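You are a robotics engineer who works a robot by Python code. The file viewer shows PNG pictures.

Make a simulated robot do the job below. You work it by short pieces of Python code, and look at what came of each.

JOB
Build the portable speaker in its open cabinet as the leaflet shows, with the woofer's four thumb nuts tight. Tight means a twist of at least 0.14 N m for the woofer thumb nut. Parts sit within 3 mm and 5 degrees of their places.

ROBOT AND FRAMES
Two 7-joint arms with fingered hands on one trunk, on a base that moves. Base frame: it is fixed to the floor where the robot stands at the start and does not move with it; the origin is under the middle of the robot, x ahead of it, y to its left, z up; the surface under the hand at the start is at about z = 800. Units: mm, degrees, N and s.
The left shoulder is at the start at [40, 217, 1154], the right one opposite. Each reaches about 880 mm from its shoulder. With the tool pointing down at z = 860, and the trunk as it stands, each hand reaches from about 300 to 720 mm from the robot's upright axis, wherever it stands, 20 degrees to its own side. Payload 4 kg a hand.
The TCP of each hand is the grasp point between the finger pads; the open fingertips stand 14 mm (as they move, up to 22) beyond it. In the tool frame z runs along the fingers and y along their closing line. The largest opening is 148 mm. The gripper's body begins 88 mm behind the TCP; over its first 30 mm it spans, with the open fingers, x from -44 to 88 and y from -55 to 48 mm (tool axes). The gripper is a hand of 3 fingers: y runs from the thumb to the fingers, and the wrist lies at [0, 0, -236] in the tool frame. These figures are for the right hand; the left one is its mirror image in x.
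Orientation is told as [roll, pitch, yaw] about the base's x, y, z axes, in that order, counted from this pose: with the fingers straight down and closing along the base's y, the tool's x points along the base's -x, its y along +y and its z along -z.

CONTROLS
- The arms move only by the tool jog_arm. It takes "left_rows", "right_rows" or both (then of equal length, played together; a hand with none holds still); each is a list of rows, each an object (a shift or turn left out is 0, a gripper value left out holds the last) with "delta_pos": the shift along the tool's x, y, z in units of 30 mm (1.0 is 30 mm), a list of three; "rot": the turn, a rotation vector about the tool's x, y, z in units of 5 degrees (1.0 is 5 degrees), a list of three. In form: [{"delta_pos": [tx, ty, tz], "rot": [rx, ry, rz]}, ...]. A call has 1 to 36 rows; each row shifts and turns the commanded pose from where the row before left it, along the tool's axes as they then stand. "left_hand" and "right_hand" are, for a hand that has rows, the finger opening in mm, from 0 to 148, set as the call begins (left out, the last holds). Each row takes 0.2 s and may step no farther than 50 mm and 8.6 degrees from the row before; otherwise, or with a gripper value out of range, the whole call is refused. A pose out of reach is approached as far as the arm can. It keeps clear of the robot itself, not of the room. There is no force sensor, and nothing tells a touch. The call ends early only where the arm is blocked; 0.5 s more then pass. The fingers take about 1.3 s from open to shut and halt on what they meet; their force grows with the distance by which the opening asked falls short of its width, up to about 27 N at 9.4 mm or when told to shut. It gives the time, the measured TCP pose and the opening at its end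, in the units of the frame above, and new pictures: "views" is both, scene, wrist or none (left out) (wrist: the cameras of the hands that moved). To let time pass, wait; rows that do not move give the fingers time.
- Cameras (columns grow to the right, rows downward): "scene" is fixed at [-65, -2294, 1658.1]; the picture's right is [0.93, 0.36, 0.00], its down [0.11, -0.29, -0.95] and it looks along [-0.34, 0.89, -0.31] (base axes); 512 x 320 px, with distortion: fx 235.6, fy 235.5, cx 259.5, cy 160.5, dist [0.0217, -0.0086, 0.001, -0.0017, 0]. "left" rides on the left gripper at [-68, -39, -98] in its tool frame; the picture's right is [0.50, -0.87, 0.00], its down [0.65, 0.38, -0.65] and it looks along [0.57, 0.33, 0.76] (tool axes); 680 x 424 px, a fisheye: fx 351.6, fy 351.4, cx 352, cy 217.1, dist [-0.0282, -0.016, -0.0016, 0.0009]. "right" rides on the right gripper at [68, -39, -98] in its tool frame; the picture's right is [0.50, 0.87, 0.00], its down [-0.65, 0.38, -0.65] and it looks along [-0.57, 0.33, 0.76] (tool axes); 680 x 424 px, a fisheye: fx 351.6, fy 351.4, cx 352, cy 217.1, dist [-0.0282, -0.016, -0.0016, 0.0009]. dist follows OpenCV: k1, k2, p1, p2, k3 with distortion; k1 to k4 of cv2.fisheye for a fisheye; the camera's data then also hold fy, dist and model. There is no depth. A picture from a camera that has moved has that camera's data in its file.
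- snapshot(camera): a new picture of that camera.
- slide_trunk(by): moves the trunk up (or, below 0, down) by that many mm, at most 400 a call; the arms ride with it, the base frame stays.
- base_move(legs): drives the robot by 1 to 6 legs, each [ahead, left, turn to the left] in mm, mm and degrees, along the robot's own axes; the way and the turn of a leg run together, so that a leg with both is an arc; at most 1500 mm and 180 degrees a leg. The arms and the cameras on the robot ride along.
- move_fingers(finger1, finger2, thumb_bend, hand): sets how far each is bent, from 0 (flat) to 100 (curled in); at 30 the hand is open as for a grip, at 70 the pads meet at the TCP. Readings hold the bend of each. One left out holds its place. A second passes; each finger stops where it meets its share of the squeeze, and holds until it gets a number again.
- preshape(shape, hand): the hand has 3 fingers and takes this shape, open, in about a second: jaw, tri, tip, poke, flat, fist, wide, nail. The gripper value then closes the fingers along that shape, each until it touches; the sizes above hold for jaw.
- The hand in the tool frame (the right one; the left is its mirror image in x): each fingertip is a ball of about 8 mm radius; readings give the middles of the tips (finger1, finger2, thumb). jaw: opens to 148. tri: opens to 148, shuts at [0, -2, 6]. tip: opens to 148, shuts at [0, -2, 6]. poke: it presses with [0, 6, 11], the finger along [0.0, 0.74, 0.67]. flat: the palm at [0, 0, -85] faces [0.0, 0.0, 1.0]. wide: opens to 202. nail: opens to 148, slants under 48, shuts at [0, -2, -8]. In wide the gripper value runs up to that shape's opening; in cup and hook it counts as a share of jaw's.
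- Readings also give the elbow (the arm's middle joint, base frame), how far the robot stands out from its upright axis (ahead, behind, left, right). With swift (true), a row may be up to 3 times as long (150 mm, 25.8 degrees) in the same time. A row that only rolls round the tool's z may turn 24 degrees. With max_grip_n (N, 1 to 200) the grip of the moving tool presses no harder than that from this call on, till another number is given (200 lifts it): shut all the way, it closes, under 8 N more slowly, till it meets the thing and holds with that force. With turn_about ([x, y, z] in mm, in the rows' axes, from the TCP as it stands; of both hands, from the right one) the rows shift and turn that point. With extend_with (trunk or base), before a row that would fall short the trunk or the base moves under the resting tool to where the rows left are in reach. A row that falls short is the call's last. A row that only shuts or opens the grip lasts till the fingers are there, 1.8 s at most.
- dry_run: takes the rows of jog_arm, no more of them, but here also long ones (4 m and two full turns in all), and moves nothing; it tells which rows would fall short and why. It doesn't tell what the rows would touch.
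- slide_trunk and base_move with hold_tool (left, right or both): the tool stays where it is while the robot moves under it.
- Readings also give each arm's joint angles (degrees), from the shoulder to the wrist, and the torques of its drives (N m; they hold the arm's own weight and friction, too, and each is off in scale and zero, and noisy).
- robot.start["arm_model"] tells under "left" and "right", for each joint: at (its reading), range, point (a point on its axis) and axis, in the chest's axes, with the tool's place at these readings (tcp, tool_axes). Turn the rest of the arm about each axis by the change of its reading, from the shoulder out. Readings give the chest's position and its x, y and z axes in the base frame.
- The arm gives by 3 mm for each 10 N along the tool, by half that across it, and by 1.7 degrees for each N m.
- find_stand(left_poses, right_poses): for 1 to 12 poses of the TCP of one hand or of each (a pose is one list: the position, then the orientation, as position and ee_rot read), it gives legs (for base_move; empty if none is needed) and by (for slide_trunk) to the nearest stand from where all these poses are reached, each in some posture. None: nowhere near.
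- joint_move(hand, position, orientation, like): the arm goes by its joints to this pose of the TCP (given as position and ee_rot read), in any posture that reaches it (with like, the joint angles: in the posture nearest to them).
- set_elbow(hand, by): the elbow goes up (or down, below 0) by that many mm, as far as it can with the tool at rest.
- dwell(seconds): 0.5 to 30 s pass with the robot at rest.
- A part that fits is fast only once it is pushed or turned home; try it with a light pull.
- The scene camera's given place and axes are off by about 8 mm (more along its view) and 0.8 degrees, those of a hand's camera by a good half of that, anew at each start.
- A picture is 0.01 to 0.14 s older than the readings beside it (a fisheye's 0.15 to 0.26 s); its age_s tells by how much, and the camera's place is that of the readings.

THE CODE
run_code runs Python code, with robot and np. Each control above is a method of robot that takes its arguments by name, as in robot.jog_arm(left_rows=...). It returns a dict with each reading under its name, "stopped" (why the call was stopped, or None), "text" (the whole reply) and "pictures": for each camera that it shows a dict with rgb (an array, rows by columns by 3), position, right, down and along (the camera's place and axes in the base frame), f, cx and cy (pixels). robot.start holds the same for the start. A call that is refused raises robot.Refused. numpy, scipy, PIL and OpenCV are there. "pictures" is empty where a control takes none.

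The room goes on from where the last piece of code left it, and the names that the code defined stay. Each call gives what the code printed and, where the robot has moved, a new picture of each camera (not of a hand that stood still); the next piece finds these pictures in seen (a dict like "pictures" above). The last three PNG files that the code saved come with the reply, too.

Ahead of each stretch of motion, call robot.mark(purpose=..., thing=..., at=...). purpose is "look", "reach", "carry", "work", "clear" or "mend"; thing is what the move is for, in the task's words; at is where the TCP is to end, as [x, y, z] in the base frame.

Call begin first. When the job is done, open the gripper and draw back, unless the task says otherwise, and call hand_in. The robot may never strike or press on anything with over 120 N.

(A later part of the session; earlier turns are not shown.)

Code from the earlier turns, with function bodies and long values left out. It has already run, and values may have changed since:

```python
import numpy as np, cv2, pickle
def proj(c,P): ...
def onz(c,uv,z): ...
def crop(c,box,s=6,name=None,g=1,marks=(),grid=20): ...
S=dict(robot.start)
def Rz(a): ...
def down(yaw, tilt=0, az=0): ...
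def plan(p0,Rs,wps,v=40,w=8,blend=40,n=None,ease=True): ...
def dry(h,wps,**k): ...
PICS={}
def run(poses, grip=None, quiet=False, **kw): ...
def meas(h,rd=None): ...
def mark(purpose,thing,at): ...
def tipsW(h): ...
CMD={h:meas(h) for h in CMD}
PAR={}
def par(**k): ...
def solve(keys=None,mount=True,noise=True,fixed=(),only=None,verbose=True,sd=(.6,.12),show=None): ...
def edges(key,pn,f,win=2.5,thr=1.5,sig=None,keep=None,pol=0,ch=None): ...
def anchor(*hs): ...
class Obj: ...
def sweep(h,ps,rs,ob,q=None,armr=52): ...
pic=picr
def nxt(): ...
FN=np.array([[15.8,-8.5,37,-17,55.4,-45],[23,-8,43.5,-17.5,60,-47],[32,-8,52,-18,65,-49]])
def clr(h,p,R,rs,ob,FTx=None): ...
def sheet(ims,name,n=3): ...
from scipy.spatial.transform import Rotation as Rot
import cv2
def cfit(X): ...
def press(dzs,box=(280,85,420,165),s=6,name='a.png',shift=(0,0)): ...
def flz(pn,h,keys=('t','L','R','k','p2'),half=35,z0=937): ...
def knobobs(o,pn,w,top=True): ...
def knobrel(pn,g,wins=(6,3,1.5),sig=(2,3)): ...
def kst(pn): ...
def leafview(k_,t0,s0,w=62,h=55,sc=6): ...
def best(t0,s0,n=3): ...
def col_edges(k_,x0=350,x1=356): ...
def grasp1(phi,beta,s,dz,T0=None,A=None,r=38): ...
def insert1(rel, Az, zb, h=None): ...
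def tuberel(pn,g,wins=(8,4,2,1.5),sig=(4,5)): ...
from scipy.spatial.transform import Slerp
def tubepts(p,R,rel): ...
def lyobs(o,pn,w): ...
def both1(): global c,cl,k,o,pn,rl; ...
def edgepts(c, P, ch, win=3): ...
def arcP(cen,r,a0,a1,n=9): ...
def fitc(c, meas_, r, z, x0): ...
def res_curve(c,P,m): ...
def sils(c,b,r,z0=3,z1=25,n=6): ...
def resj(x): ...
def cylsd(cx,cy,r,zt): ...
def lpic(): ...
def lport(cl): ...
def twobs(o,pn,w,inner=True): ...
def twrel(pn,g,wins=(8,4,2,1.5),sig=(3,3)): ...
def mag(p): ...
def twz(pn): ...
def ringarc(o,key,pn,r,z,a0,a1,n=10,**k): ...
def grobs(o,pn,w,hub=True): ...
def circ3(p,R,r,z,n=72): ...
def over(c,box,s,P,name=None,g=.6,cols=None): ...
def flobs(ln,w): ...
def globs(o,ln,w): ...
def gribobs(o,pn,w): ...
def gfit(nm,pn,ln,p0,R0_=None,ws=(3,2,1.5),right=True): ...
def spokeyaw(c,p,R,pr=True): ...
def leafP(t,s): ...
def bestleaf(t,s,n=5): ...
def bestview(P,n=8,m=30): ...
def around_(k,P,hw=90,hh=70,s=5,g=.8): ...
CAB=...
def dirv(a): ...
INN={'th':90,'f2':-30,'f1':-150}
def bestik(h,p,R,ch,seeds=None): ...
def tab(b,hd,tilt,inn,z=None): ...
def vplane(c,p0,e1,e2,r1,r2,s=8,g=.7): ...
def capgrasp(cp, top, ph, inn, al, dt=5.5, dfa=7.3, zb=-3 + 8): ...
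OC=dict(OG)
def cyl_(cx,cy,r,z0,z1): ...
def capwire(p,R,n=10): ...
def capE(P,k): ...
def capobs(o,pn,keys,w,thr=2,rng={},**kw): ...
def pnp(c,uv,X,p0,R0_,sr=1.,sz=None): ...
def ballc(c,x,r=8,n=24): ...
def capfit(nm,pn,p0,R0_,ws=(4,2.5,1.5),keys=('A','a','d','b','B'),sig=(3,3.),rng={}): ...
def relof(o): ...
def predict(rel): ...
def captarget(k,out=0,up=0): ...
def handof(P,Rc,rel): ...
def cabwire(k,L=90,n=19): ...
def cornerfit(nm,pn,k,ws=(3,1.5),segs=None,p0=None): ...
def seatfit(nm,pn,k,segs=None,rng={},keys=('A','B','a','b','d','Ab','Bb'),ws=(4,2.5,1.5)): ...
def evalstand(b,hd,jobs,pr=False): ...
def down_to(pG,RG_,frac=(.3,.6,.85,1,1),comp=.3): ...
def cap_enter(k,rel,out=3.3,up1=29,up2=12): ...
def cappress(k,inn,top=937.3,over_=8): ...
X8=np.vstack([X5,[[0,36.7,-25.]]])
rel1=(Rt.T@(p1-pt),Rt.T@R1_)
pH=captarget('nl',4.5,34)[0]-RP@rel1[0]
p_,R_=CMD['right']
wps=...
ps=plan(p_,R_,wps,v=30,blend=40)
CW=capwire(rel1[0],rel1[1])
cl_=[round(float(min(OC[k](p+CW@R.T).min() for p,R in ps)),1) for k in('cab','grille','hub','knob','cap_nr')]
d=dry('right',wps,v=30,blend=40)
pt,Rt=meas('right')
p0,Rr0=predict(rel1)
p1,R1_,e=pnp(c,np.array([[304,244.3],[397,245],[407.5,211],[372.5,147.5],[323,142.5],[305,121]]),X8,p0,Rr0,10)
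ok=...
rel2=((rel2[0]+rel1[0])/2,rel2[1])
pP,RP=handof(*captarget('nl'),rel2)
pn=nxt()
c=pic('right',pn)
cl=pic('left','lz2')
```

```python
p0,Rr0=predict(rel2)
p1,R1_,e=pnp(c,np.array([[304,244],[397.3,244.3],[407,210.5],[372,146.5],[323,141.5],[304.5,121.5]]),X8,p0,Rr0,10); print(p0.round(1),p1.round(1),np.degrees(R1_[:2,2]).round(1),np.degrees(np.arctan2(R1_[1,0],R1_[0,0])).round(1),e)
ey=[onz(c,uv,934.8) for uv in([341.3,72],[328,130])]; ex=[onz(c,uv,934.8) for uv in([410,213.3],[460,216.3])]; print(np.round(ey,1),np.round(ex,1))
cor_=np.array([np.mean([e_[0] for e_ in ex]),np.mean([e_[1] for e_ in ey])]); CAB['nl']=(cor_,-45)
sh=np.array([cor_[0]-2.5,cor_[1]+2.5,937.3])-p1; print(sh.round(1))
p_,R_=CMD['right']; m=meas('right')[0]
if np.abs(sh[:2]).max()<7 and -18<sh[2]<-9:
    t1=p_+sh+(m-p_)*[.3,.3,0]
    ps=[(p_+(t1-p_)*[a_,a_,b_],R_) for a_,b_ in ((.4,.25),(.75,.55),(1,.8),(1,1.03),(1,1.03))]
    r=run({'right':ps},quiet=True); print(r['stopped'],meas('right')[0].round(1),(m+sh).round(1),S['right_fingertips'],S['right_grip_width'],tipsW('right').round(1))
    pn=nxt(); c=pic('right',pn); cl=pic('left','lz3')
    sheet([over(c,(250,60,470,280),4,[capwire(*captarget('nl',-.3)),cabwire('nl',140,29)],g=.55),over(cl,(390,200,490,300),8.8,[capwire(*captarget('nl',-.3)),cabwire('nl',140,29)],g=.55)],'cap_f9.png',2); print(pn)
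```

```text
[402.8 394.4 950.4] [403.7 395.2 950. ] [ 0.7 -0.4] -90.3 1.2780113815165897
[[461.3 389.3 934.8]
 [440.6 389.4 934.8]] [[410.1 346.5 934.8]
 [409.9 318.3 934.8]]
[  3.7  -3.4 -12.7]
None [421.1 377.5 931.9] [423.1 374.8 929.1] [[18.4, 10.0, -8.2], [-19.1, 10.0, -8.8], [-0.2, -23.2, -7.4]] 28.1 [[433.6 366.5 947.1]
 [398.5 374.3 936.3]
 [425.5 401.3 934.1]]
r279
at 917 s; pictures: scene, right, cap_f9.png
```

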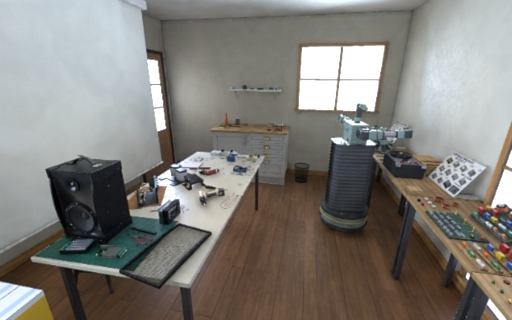

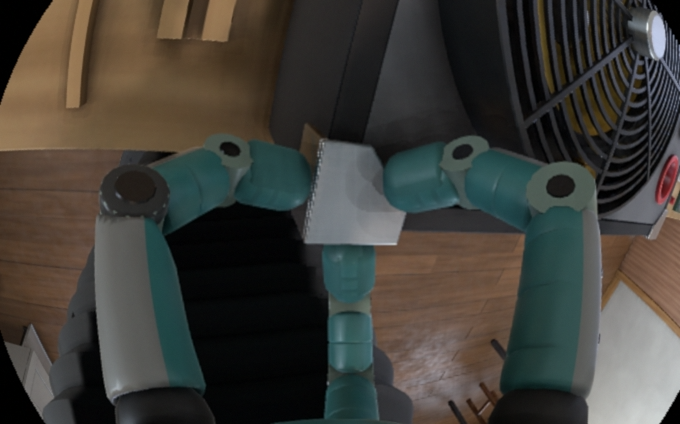

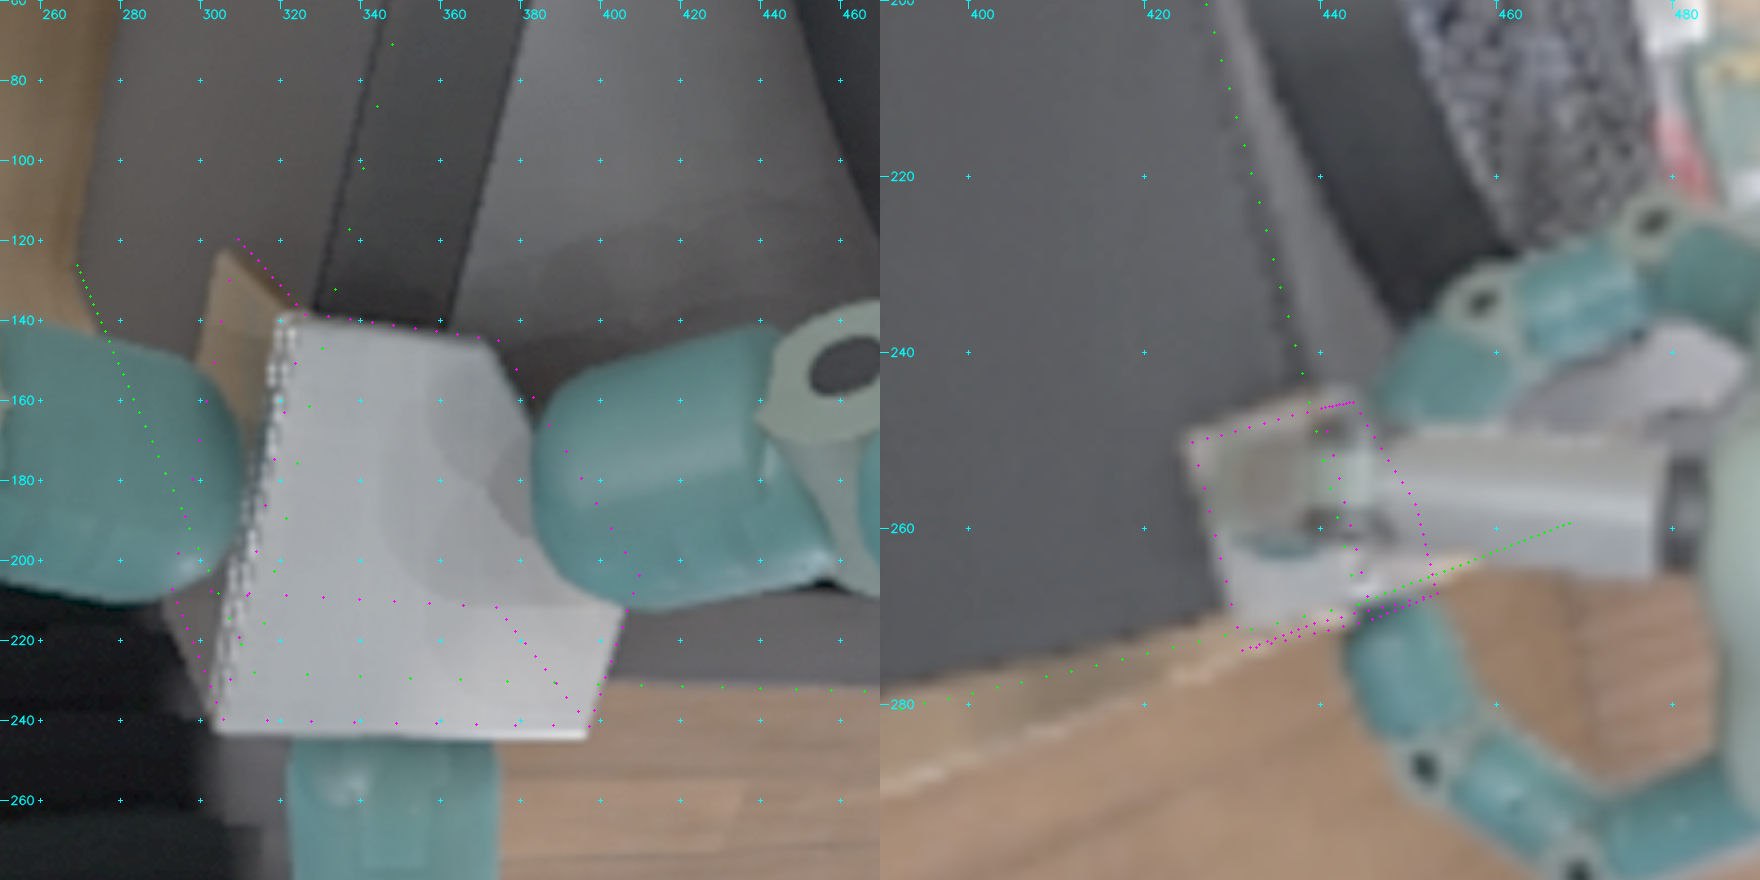

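```python
p_,R_=CMD['right']; t1=p_+[.5,.3,-3.0]
r=run({'right':[(p_+(t1-p_)*.5,R_),(t1,R_),(t1,R_)]},quiet=True); print(r['stopped'],meas('right')[0].round(1),S['right_fingertips'],S['right_grip_width'])
pn=nxt(); c=pic('right',pn); im1=over(c,(250,80,470,280),4,[capwire(*captarget('nl',-.3)),cabwire('nl',140,29)],g=.55)
mark('clear','corner cap',[422,376,934])
r=run({'right':[(t1,R_),(t1+[-.3,.3,.7],R_),(t1+[-.5,.5,1.5],R_)]},{'right':37},quiet=True,max_grip_n=200); print(r['stopped'],meas('right')[0].round(1),S['right_fingertips'],S['right_grip_width'])
pn=nxt(); c=pic('right',pn)
sheet([im1,over(c,(250,80,470,280),4,[capwire(*captarget('nl',-.3)),cabwire('nl',140,29)],g=.55)],'cap_f10.png',2); print(pn)
```

```text
None [421.6 377.4 929.3] [[18.3, 11.2, -9.0], [-18.8, 9.7, -7.6], [-0.2, -23.2, -7.4]] 28.9
None [424.2 375.1 928.1] [[21.8, 13.1, -8.3], [-22.8, 10.8, -8.9], [0.0, -26.6, -8.7]] 36.2
r281
at 920 s; pictures: scene, right, cap_f10.png
```

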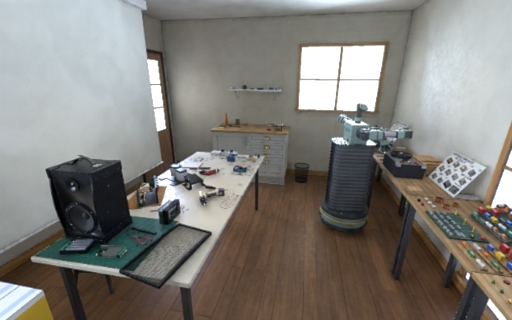

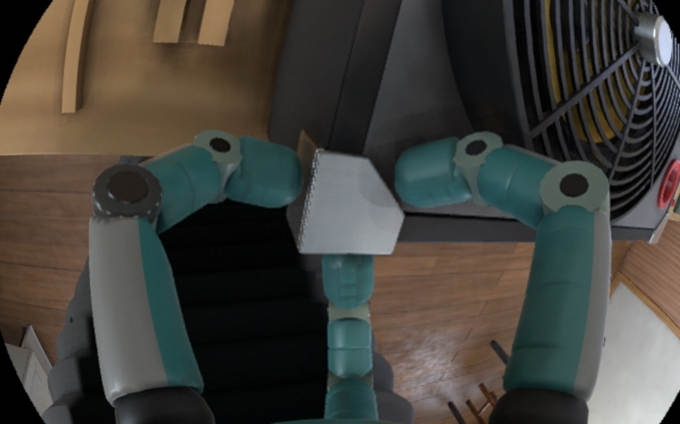

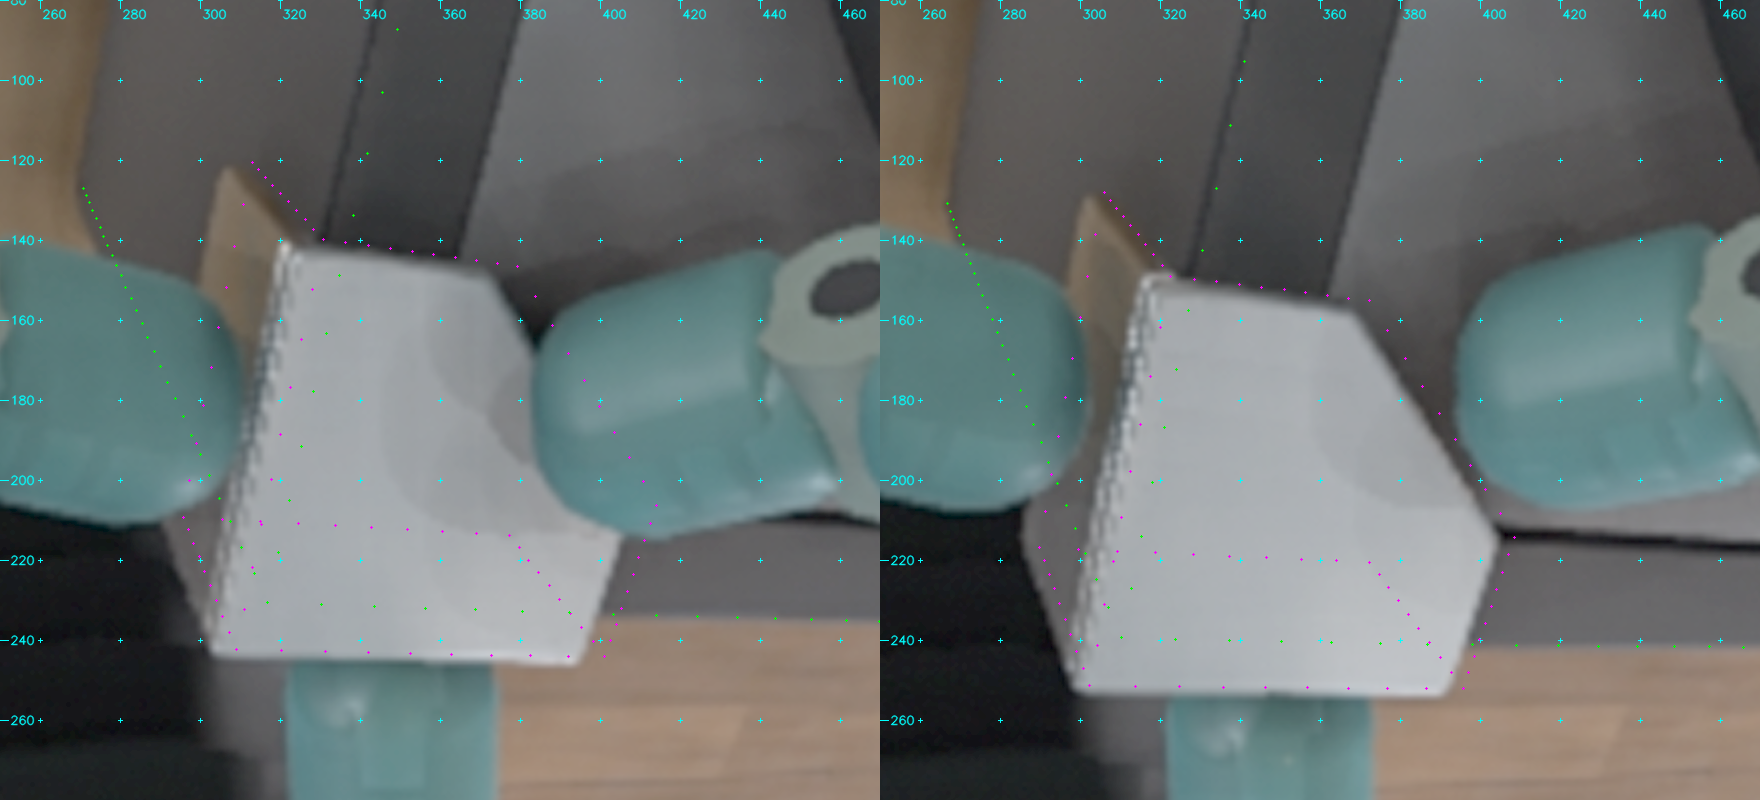

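```python
cp,ph=CAB['nl']; d=dirv(ph); p_,R_=CMD['right']
b=tipsW('right')[0]; sh=np.array([*cp,937.3+11.2])+19*d-b; up=sh[2]+6; print(b.round(1),sh.round(1))
P=[p_+[0,0,up*.5]-d*.8,p_+[0,0,up]+sh*[.2,.2,0],p_+[0,0,up]+sh*[.85,.85,0],p_+sh+[0,0,1.5],p_+sh+[0,0,-4]+d*.7,p_+sh+[0,0,-8]+d*1.5,p_+sh+[0,0,-8]+d*1.5]
mark('work','corner cap',P[-1])
r=run({'right':[(p,R_) for p in P]},quiet=True); print(r['stopped'],meas('right')[0].round(1),P[-1].round(1),S['right_fingertips'],tipsW('right')[0].round(1))
pn=nxt(); c=pic('right',pn)
over(c,(280,60,520,280),5.5,[capwire(*captarget('nl',-.3)),cabwire('nl',140,29)],g=.55,name='cap_f11.png'); print(pn)
```

```text
[438.9 360.5 945. ] [-15.5  15.4   3.5]
None [409.2 391.1 927.6] [409.  390.3 922.9] [[23.9, 13.8, -10.2], [-22.6, 12.8, -8.4], [0.0, -26.6, -8.7]] [425.  376.  947.2]
r282
at 921 s; pictures: scene, right, cap_f11.png
```

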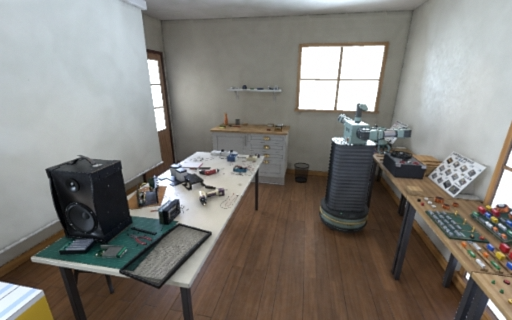

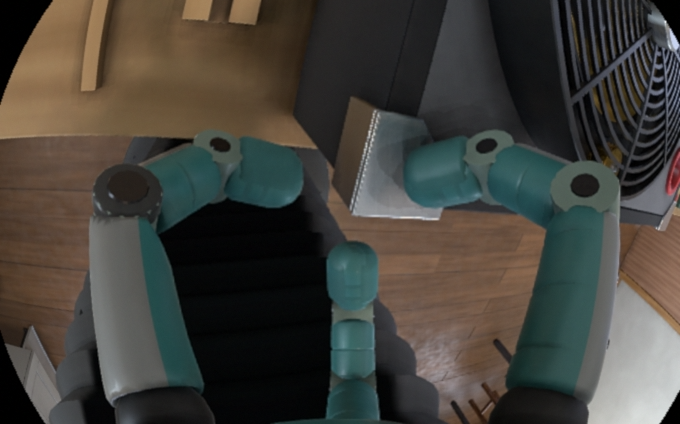

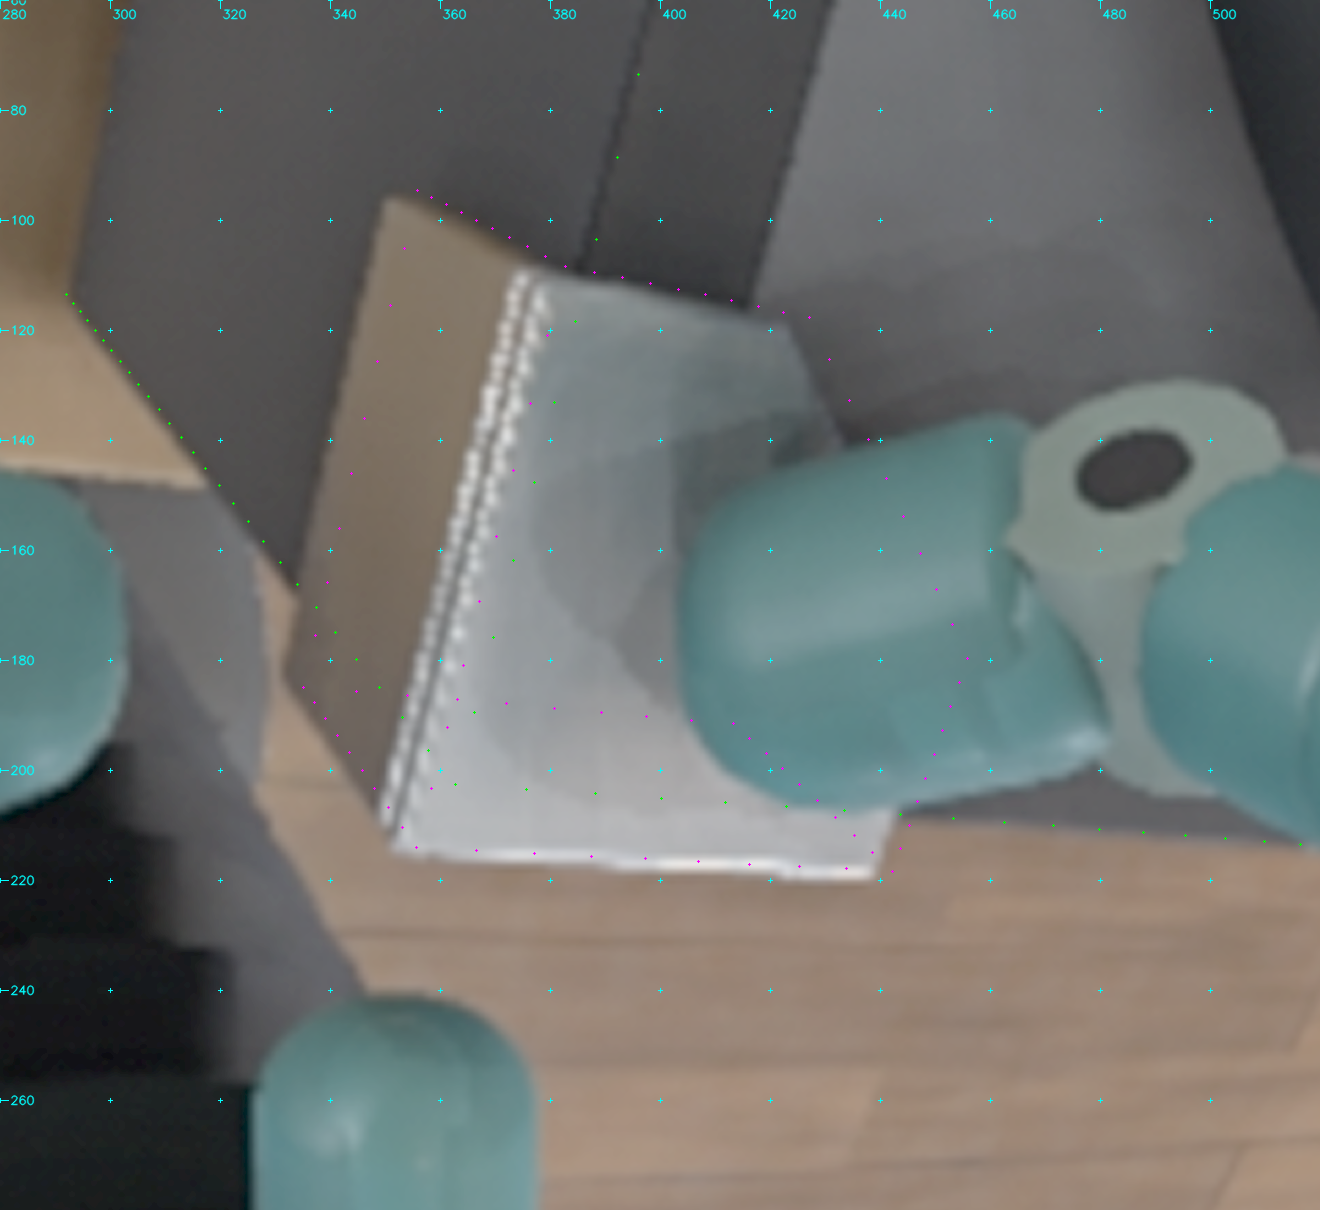

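```python
p_,R_=CMD['right']
RF=down(152,28,2); pF=np.array([530,198,1160.])
SL=Slerp([0,1],Rot.from_matrix([R_,RF]))
mark('clear','portable speaker',pF)
r=run({'right':[(p_+[.3,.3,6],R_),(p_+[.3,.3,15],R_),(p_+[0,0,36],R_)]},quiet=True)
pn=nxt(); c=pic('right',pn); kS4=pn
over(c,(280,20,520,240),5,[capwire(*captarget('nl',-.3)),cabwire('nl',140,29)],g=.55,name='cap_f12.png')
anchor('right'); p_,R_=CMD['right']
wps=[(p_+[22,-12,75],SL(.1).as_matrix()),(np.array([505,280,1120.]),SL(.55).as_matrix()),(pF,RF)]
ps=plan(p_,R_,wps,v=36,w=6,blend=40); print(len(ps))
Q=sweep('right',ps[2:],(45,45,45),OC)
d=dry('right',wps,v=36,w=6,blend=40)
```

```text
12
right ikerr 0 [(70.4, 'grille', 'f10'), (80.3, 'cab', 'f20'), (108.0, 'hub', 'f10'), (180.8, 'cap_fl', 'f10'), (206.9, 'table', 'f20')] q end [ 119.9   57.6  -80.2  127.  -127.1  125.6  -29.6]
12 rows: every row is in reach
right fingertips at the last pose, as now bent (base frame): [[503.0, 264.0, 1175.0], [464.0, 279.0, 1157.0], [494.0, 308.0, 1176.0]]
at 923 s; pictures: scene, right, cap_f12.png
```

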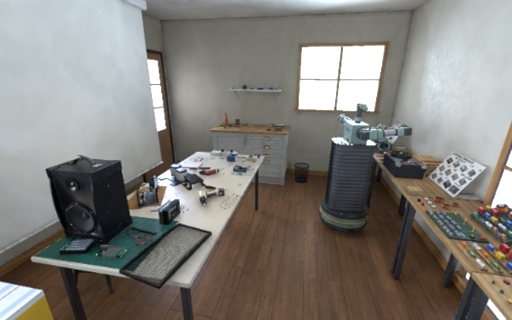

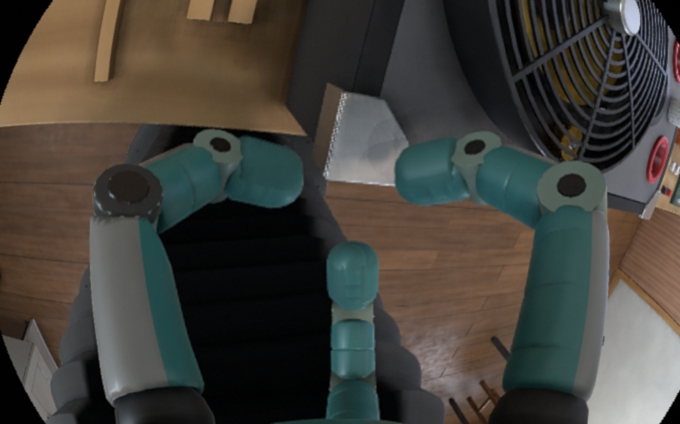

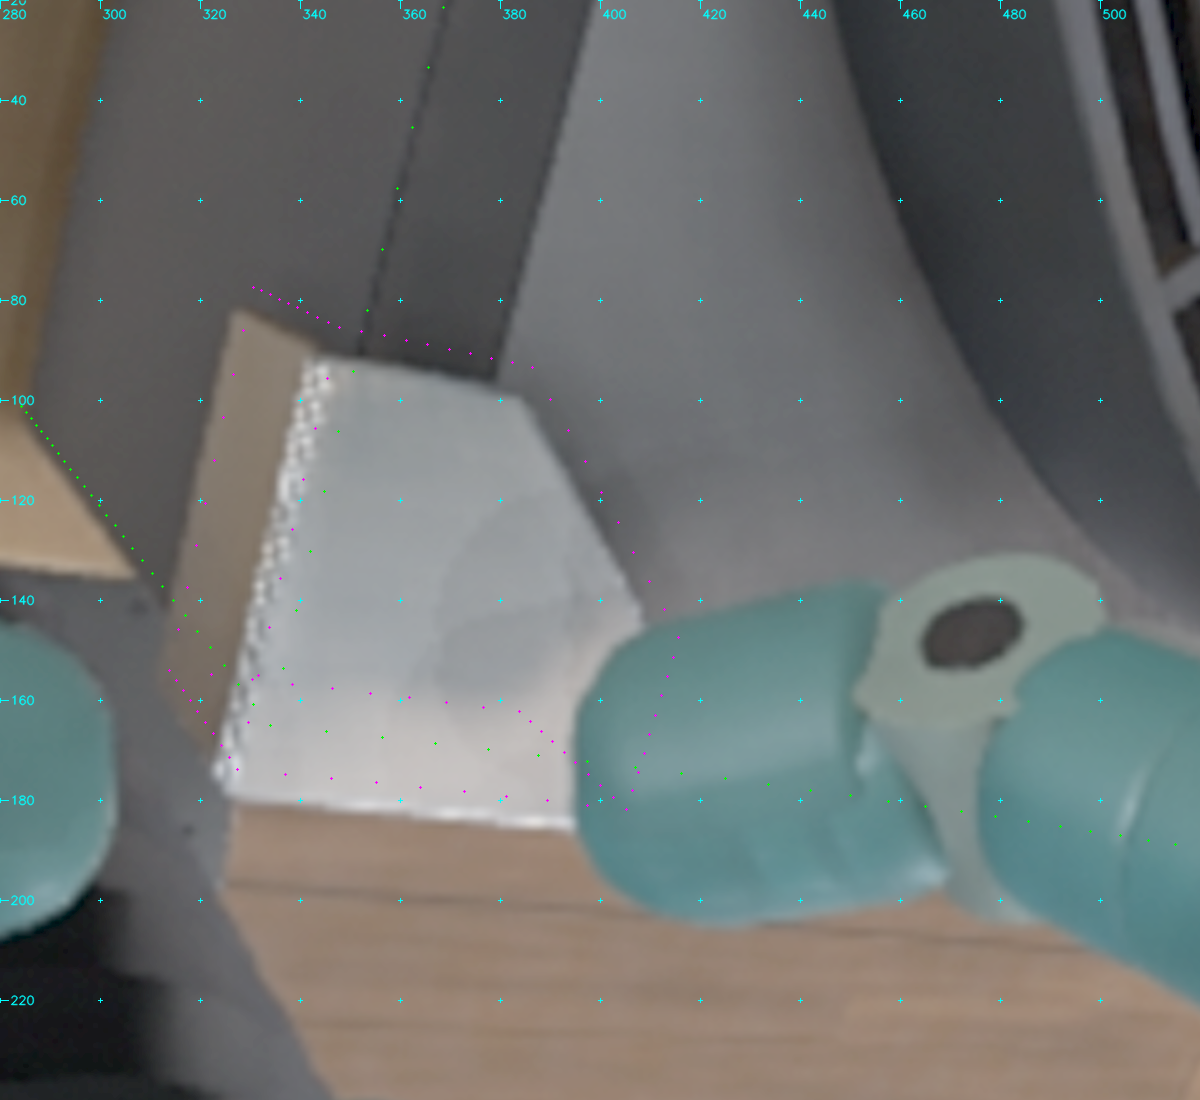

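```python
r=run({'right':ps[:3]},quiet=True); print(r['stopped'],meas('right')[0].round(1))
r=run({'right':ps[3:]},{'right':148},quiet=True); print(r['stopped'],meas('right')[0].round(1),S['right_grip_width'])
pn=nxt(); c=pic('right',pn); kF=pn; cl=pic('left','lz4')
crop(c,(100,30,600,400),3.2,name='fin1.png',g=.7,grid=50); crop(cl,(320,80,520,300),6,name='fin2.png',g=.6,grid=20); print(pn)
```

```text
None [ 427.3  376.9 1021.7]
None [ 533.   198.2 1162.1] 147.1
r284
at 926 s; pictures: scene, right, fin1.png, fin2.png
```

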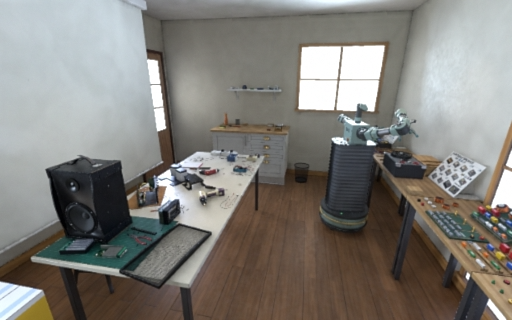

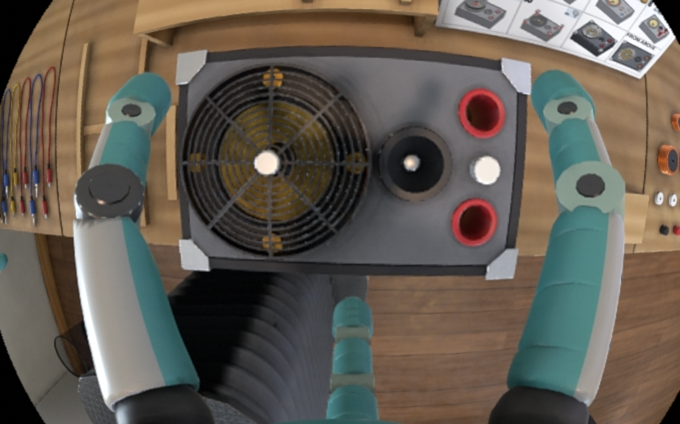

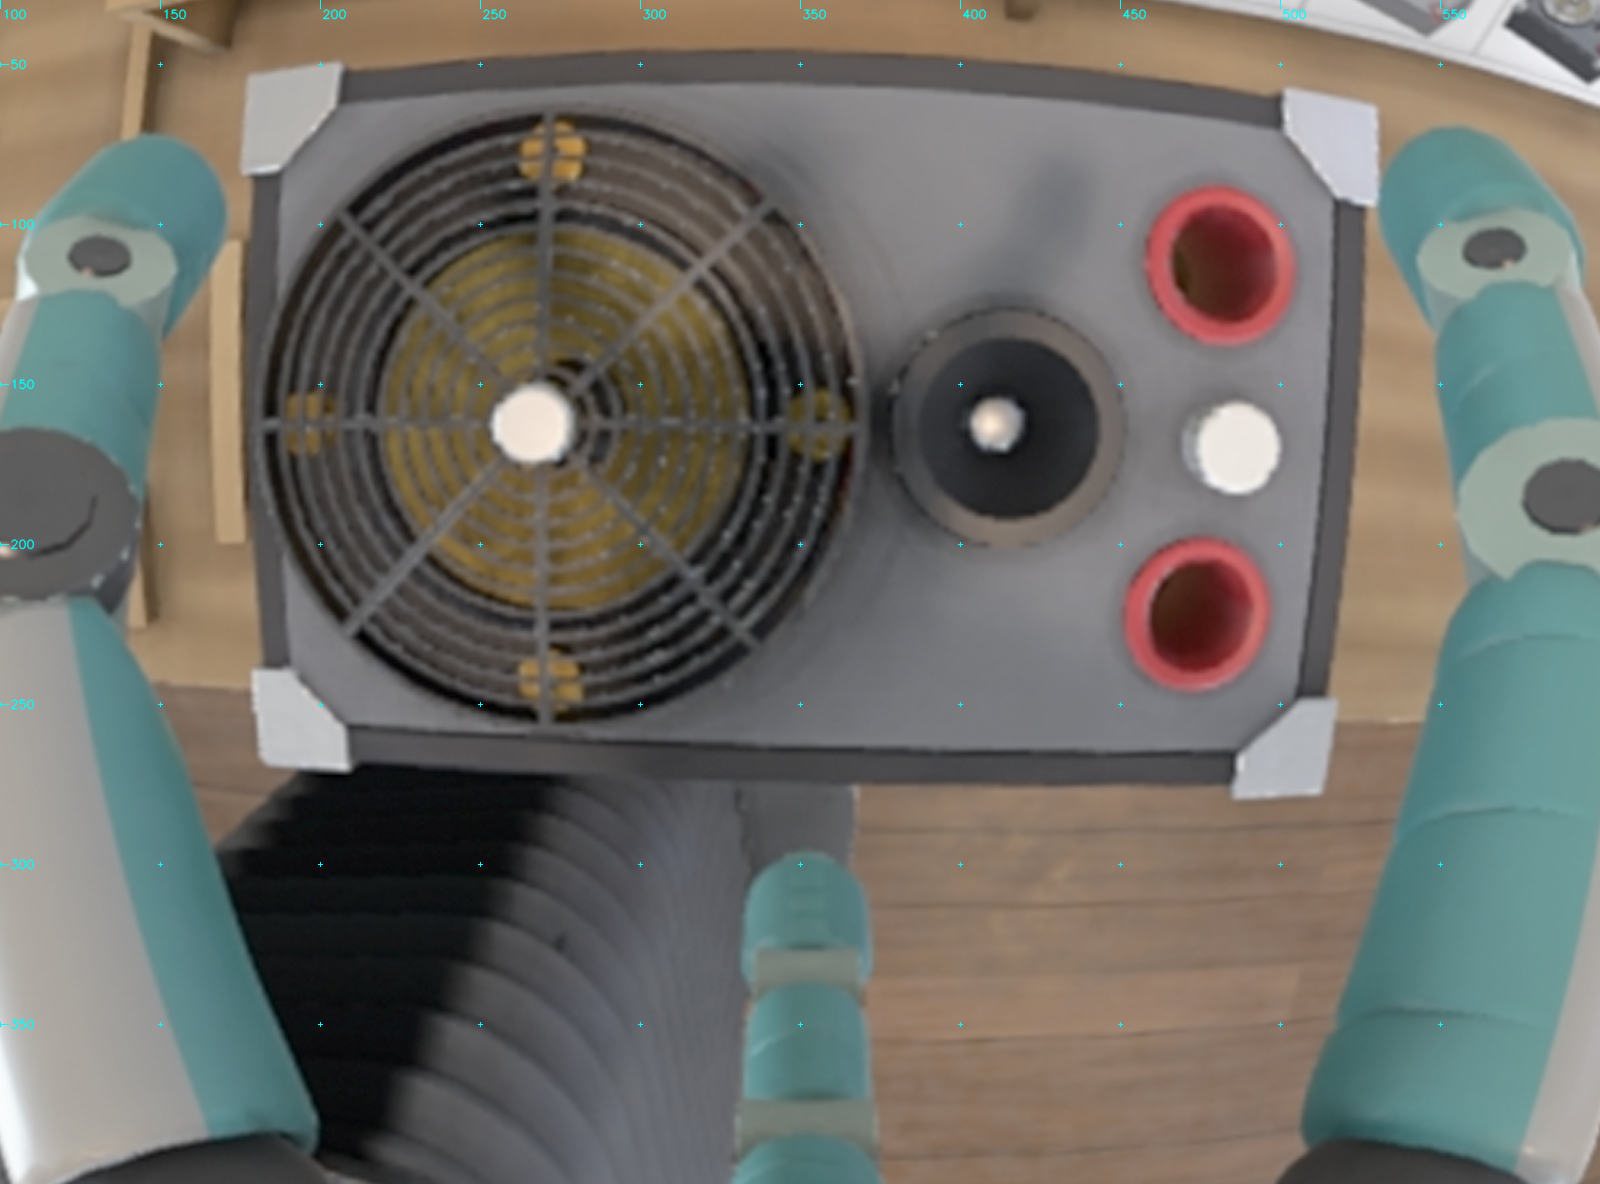

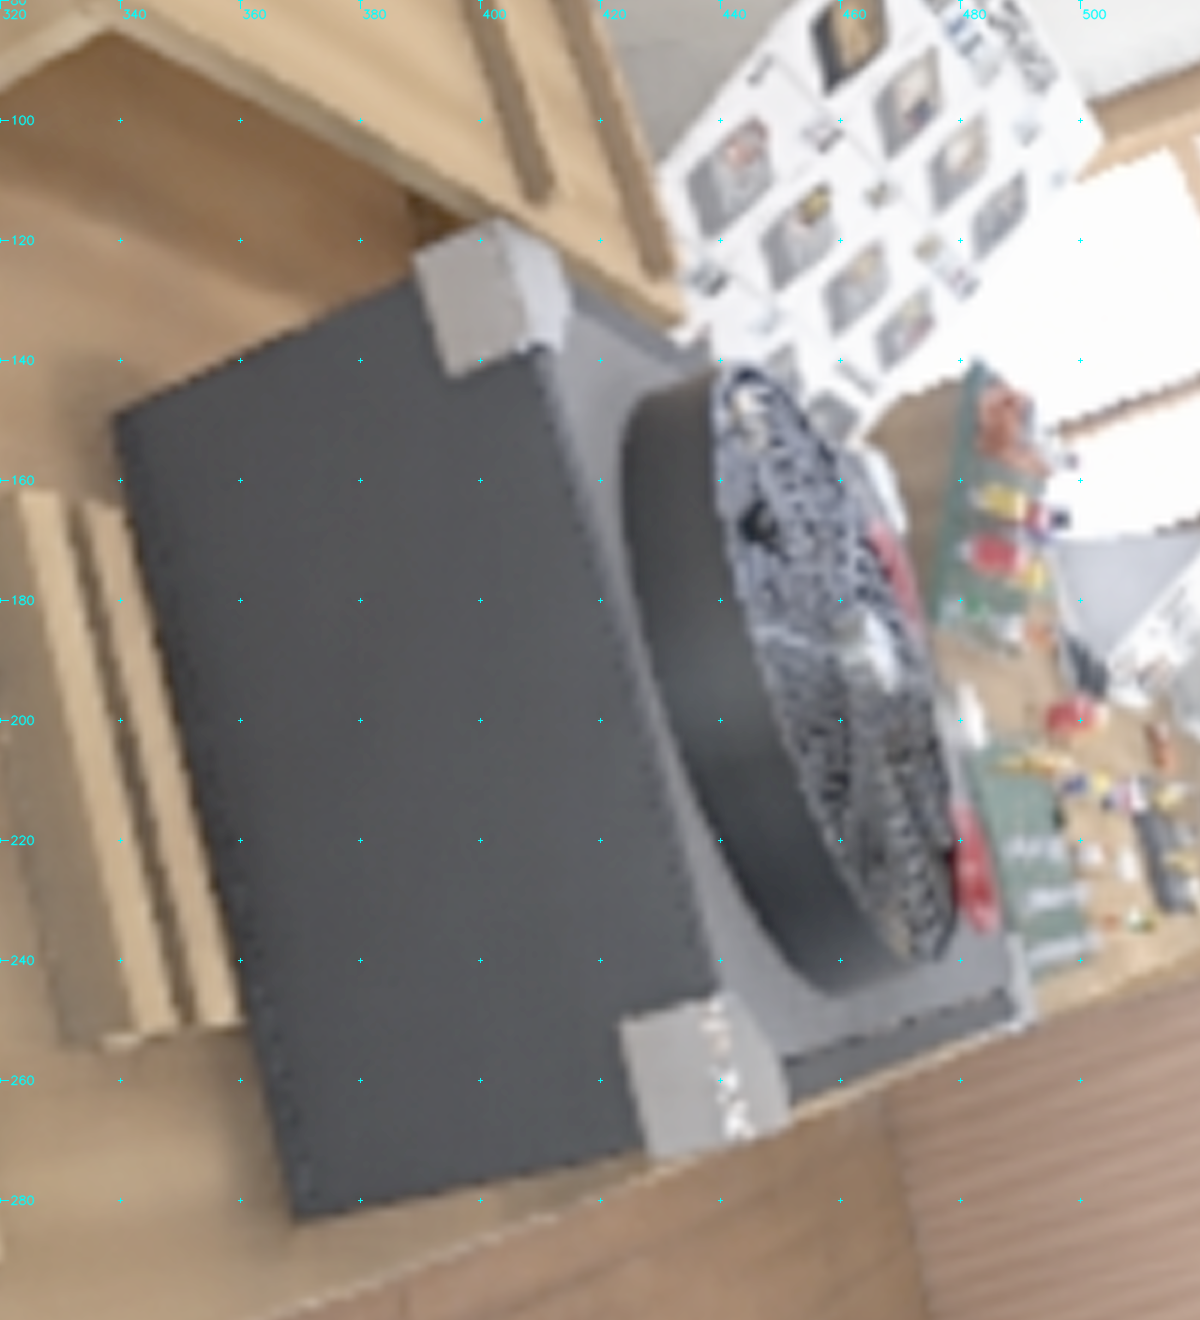

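```python
c=PICS[kF]
oc_=Obj('cabF',np.array([530.0,199.8,934.8]),Rz(-.2),sig=(4,1.))
HV,HT=119.5,189.3
segs=dict(n=((-HV,-145,0),(-HV,145,0)),f=((HV,-145,0),(HV,145,0)),r=((-78,-HT,0),(78,-HT,0)),l=((-78,HT,0),(78,HT,0)))
for w in(5,2.5,1.5):
    for kk,(a,b) in segs.items():
        X=np.linspace(a,b,24); oc_.edge(kk,kF,lambda P,X=X:X,win=w,thr=1.5)
    solve(keys=lambda q:q[0].startswith('cabF:'),mount=False,noise=False,only=lambda n:n.startswith('cabF_'),verbose=w==1.5)
pk,Rk=oc_.pose()
def topview(z,box,s=12,wires=()):
    (v0,v1),(t0,t1)=box; vs=np.arange(v1,v0,-1/s); ts=np.arange(t1,t0,-1/s); T_,V_=np.meshgrid(ts,vs)
    P=pk+np.stack([V_,T_,np.full_like(V_,z)],-1).reshape(-1,3)@Rk.T; uv=np.array(proj(c,P)).reshape(-1,2)
    im=cv2.remap(c['rgb'],uv[:,0].reshape(T_.shape).astype(np.float32),uv[:,1].reshape(T_.shape).astype(np.float32),cv2.INTER_CUBIC); im=(255*(im/255.)**.7).astype(np.uint8).copy()
    for j,W in enumerate(wires):
        for q in W: cv2.circle(im,(int((t1-q[1])*s),int((v1-q[0])*s)),1,[(255,0,255),(0,255,0)][j%2],-1)
    return im
ims=[]
for k,(sv,st) in dict(fl=(1,1),fr=(1,-1),nl=(-1,1),nr=(-1,-1)).items():
    cp=np.array([sv*(HV+3.3),st*(HT+3.3),3]); ph=CAB[k][1]; W=capwire(cp,Rz(ph-45))[:50]
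    bx=(sorted([sv*(HV+10),sv*(HV-45)]),sorted([st*(HT+10),st*(HT-45)])); ims.append(topview(3,bx,9,[W]))
sheet(ims,'fin3.png',2)
def ringfit(nm,v,t,z,r,a0=0,a1=360,w=(3,1.5)):
    par(**{nm+'v':(v,5.),nm+'t':(t,5.),nm+'r':(r,1.5)}); a=np.radians(np.linspace(a0,a1,48,endpoint=False))
    for w_ in w:
        edges(nm,kF,lambda P:pk+np.stack([P[nm+'v']+P[nm+'r']*np.cos(a),P[nm+'t']+P[nm+'r']*np.sin(a),np.full(48,z)],1)@Rk.T,win=w_,thr=1.5)
        solve(keys=lambda q:q[0]==nm,mount=False,noise=False,only=lambda n:n in(nm+'v',nm+'t',nm+'r'),verbose=False)
    print(nm,[round(float(PAR[nm+x]),1) for x in'vtr'])
ringfit('Fgr',0,75.5,29.5,95); ringfit('Fhub',0,75.5,40,11); ringfit('Ftw',0,-65.8,6.2,37.4); ringfit('FpA',58.3,-135,4.7,26); ringfit('FpB',-58.3,-135,4.7,26); ringfit('Fkn',0,-136,21,13.5)
ims=[leafview(k[1],t0,55,w=62,h=58,sc=5) for t0 in(-175,-277) for k in bestleaf(t0,55,3)]
sheet(ims,'fin4.png',3)
```

```text
cabF_rx=0.2(0.3) cabF_ry=-1.2(0.4) cabF_rz=0.1(0.1) cabF_x=529.0(0.3) cabF_y=200.9(0.6) cabF_z=938.5(0.3)

rms 0.49 bad: [(('cabF:l', 'r284'), 0.8)]
Fgr [-0.3, 74.4, 93.5]
Fhub [2.6, 74.0, 10.8]
Ftw [1.6, -66.7, 37.1]
FpA [58.3, -133.6, 25.6]
FpB [-56.9, -134.0, 25.7]
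Fkn [1.0, -135.9, 13.9]
at 926 s; pictures: fin3.png, fin4.png
```

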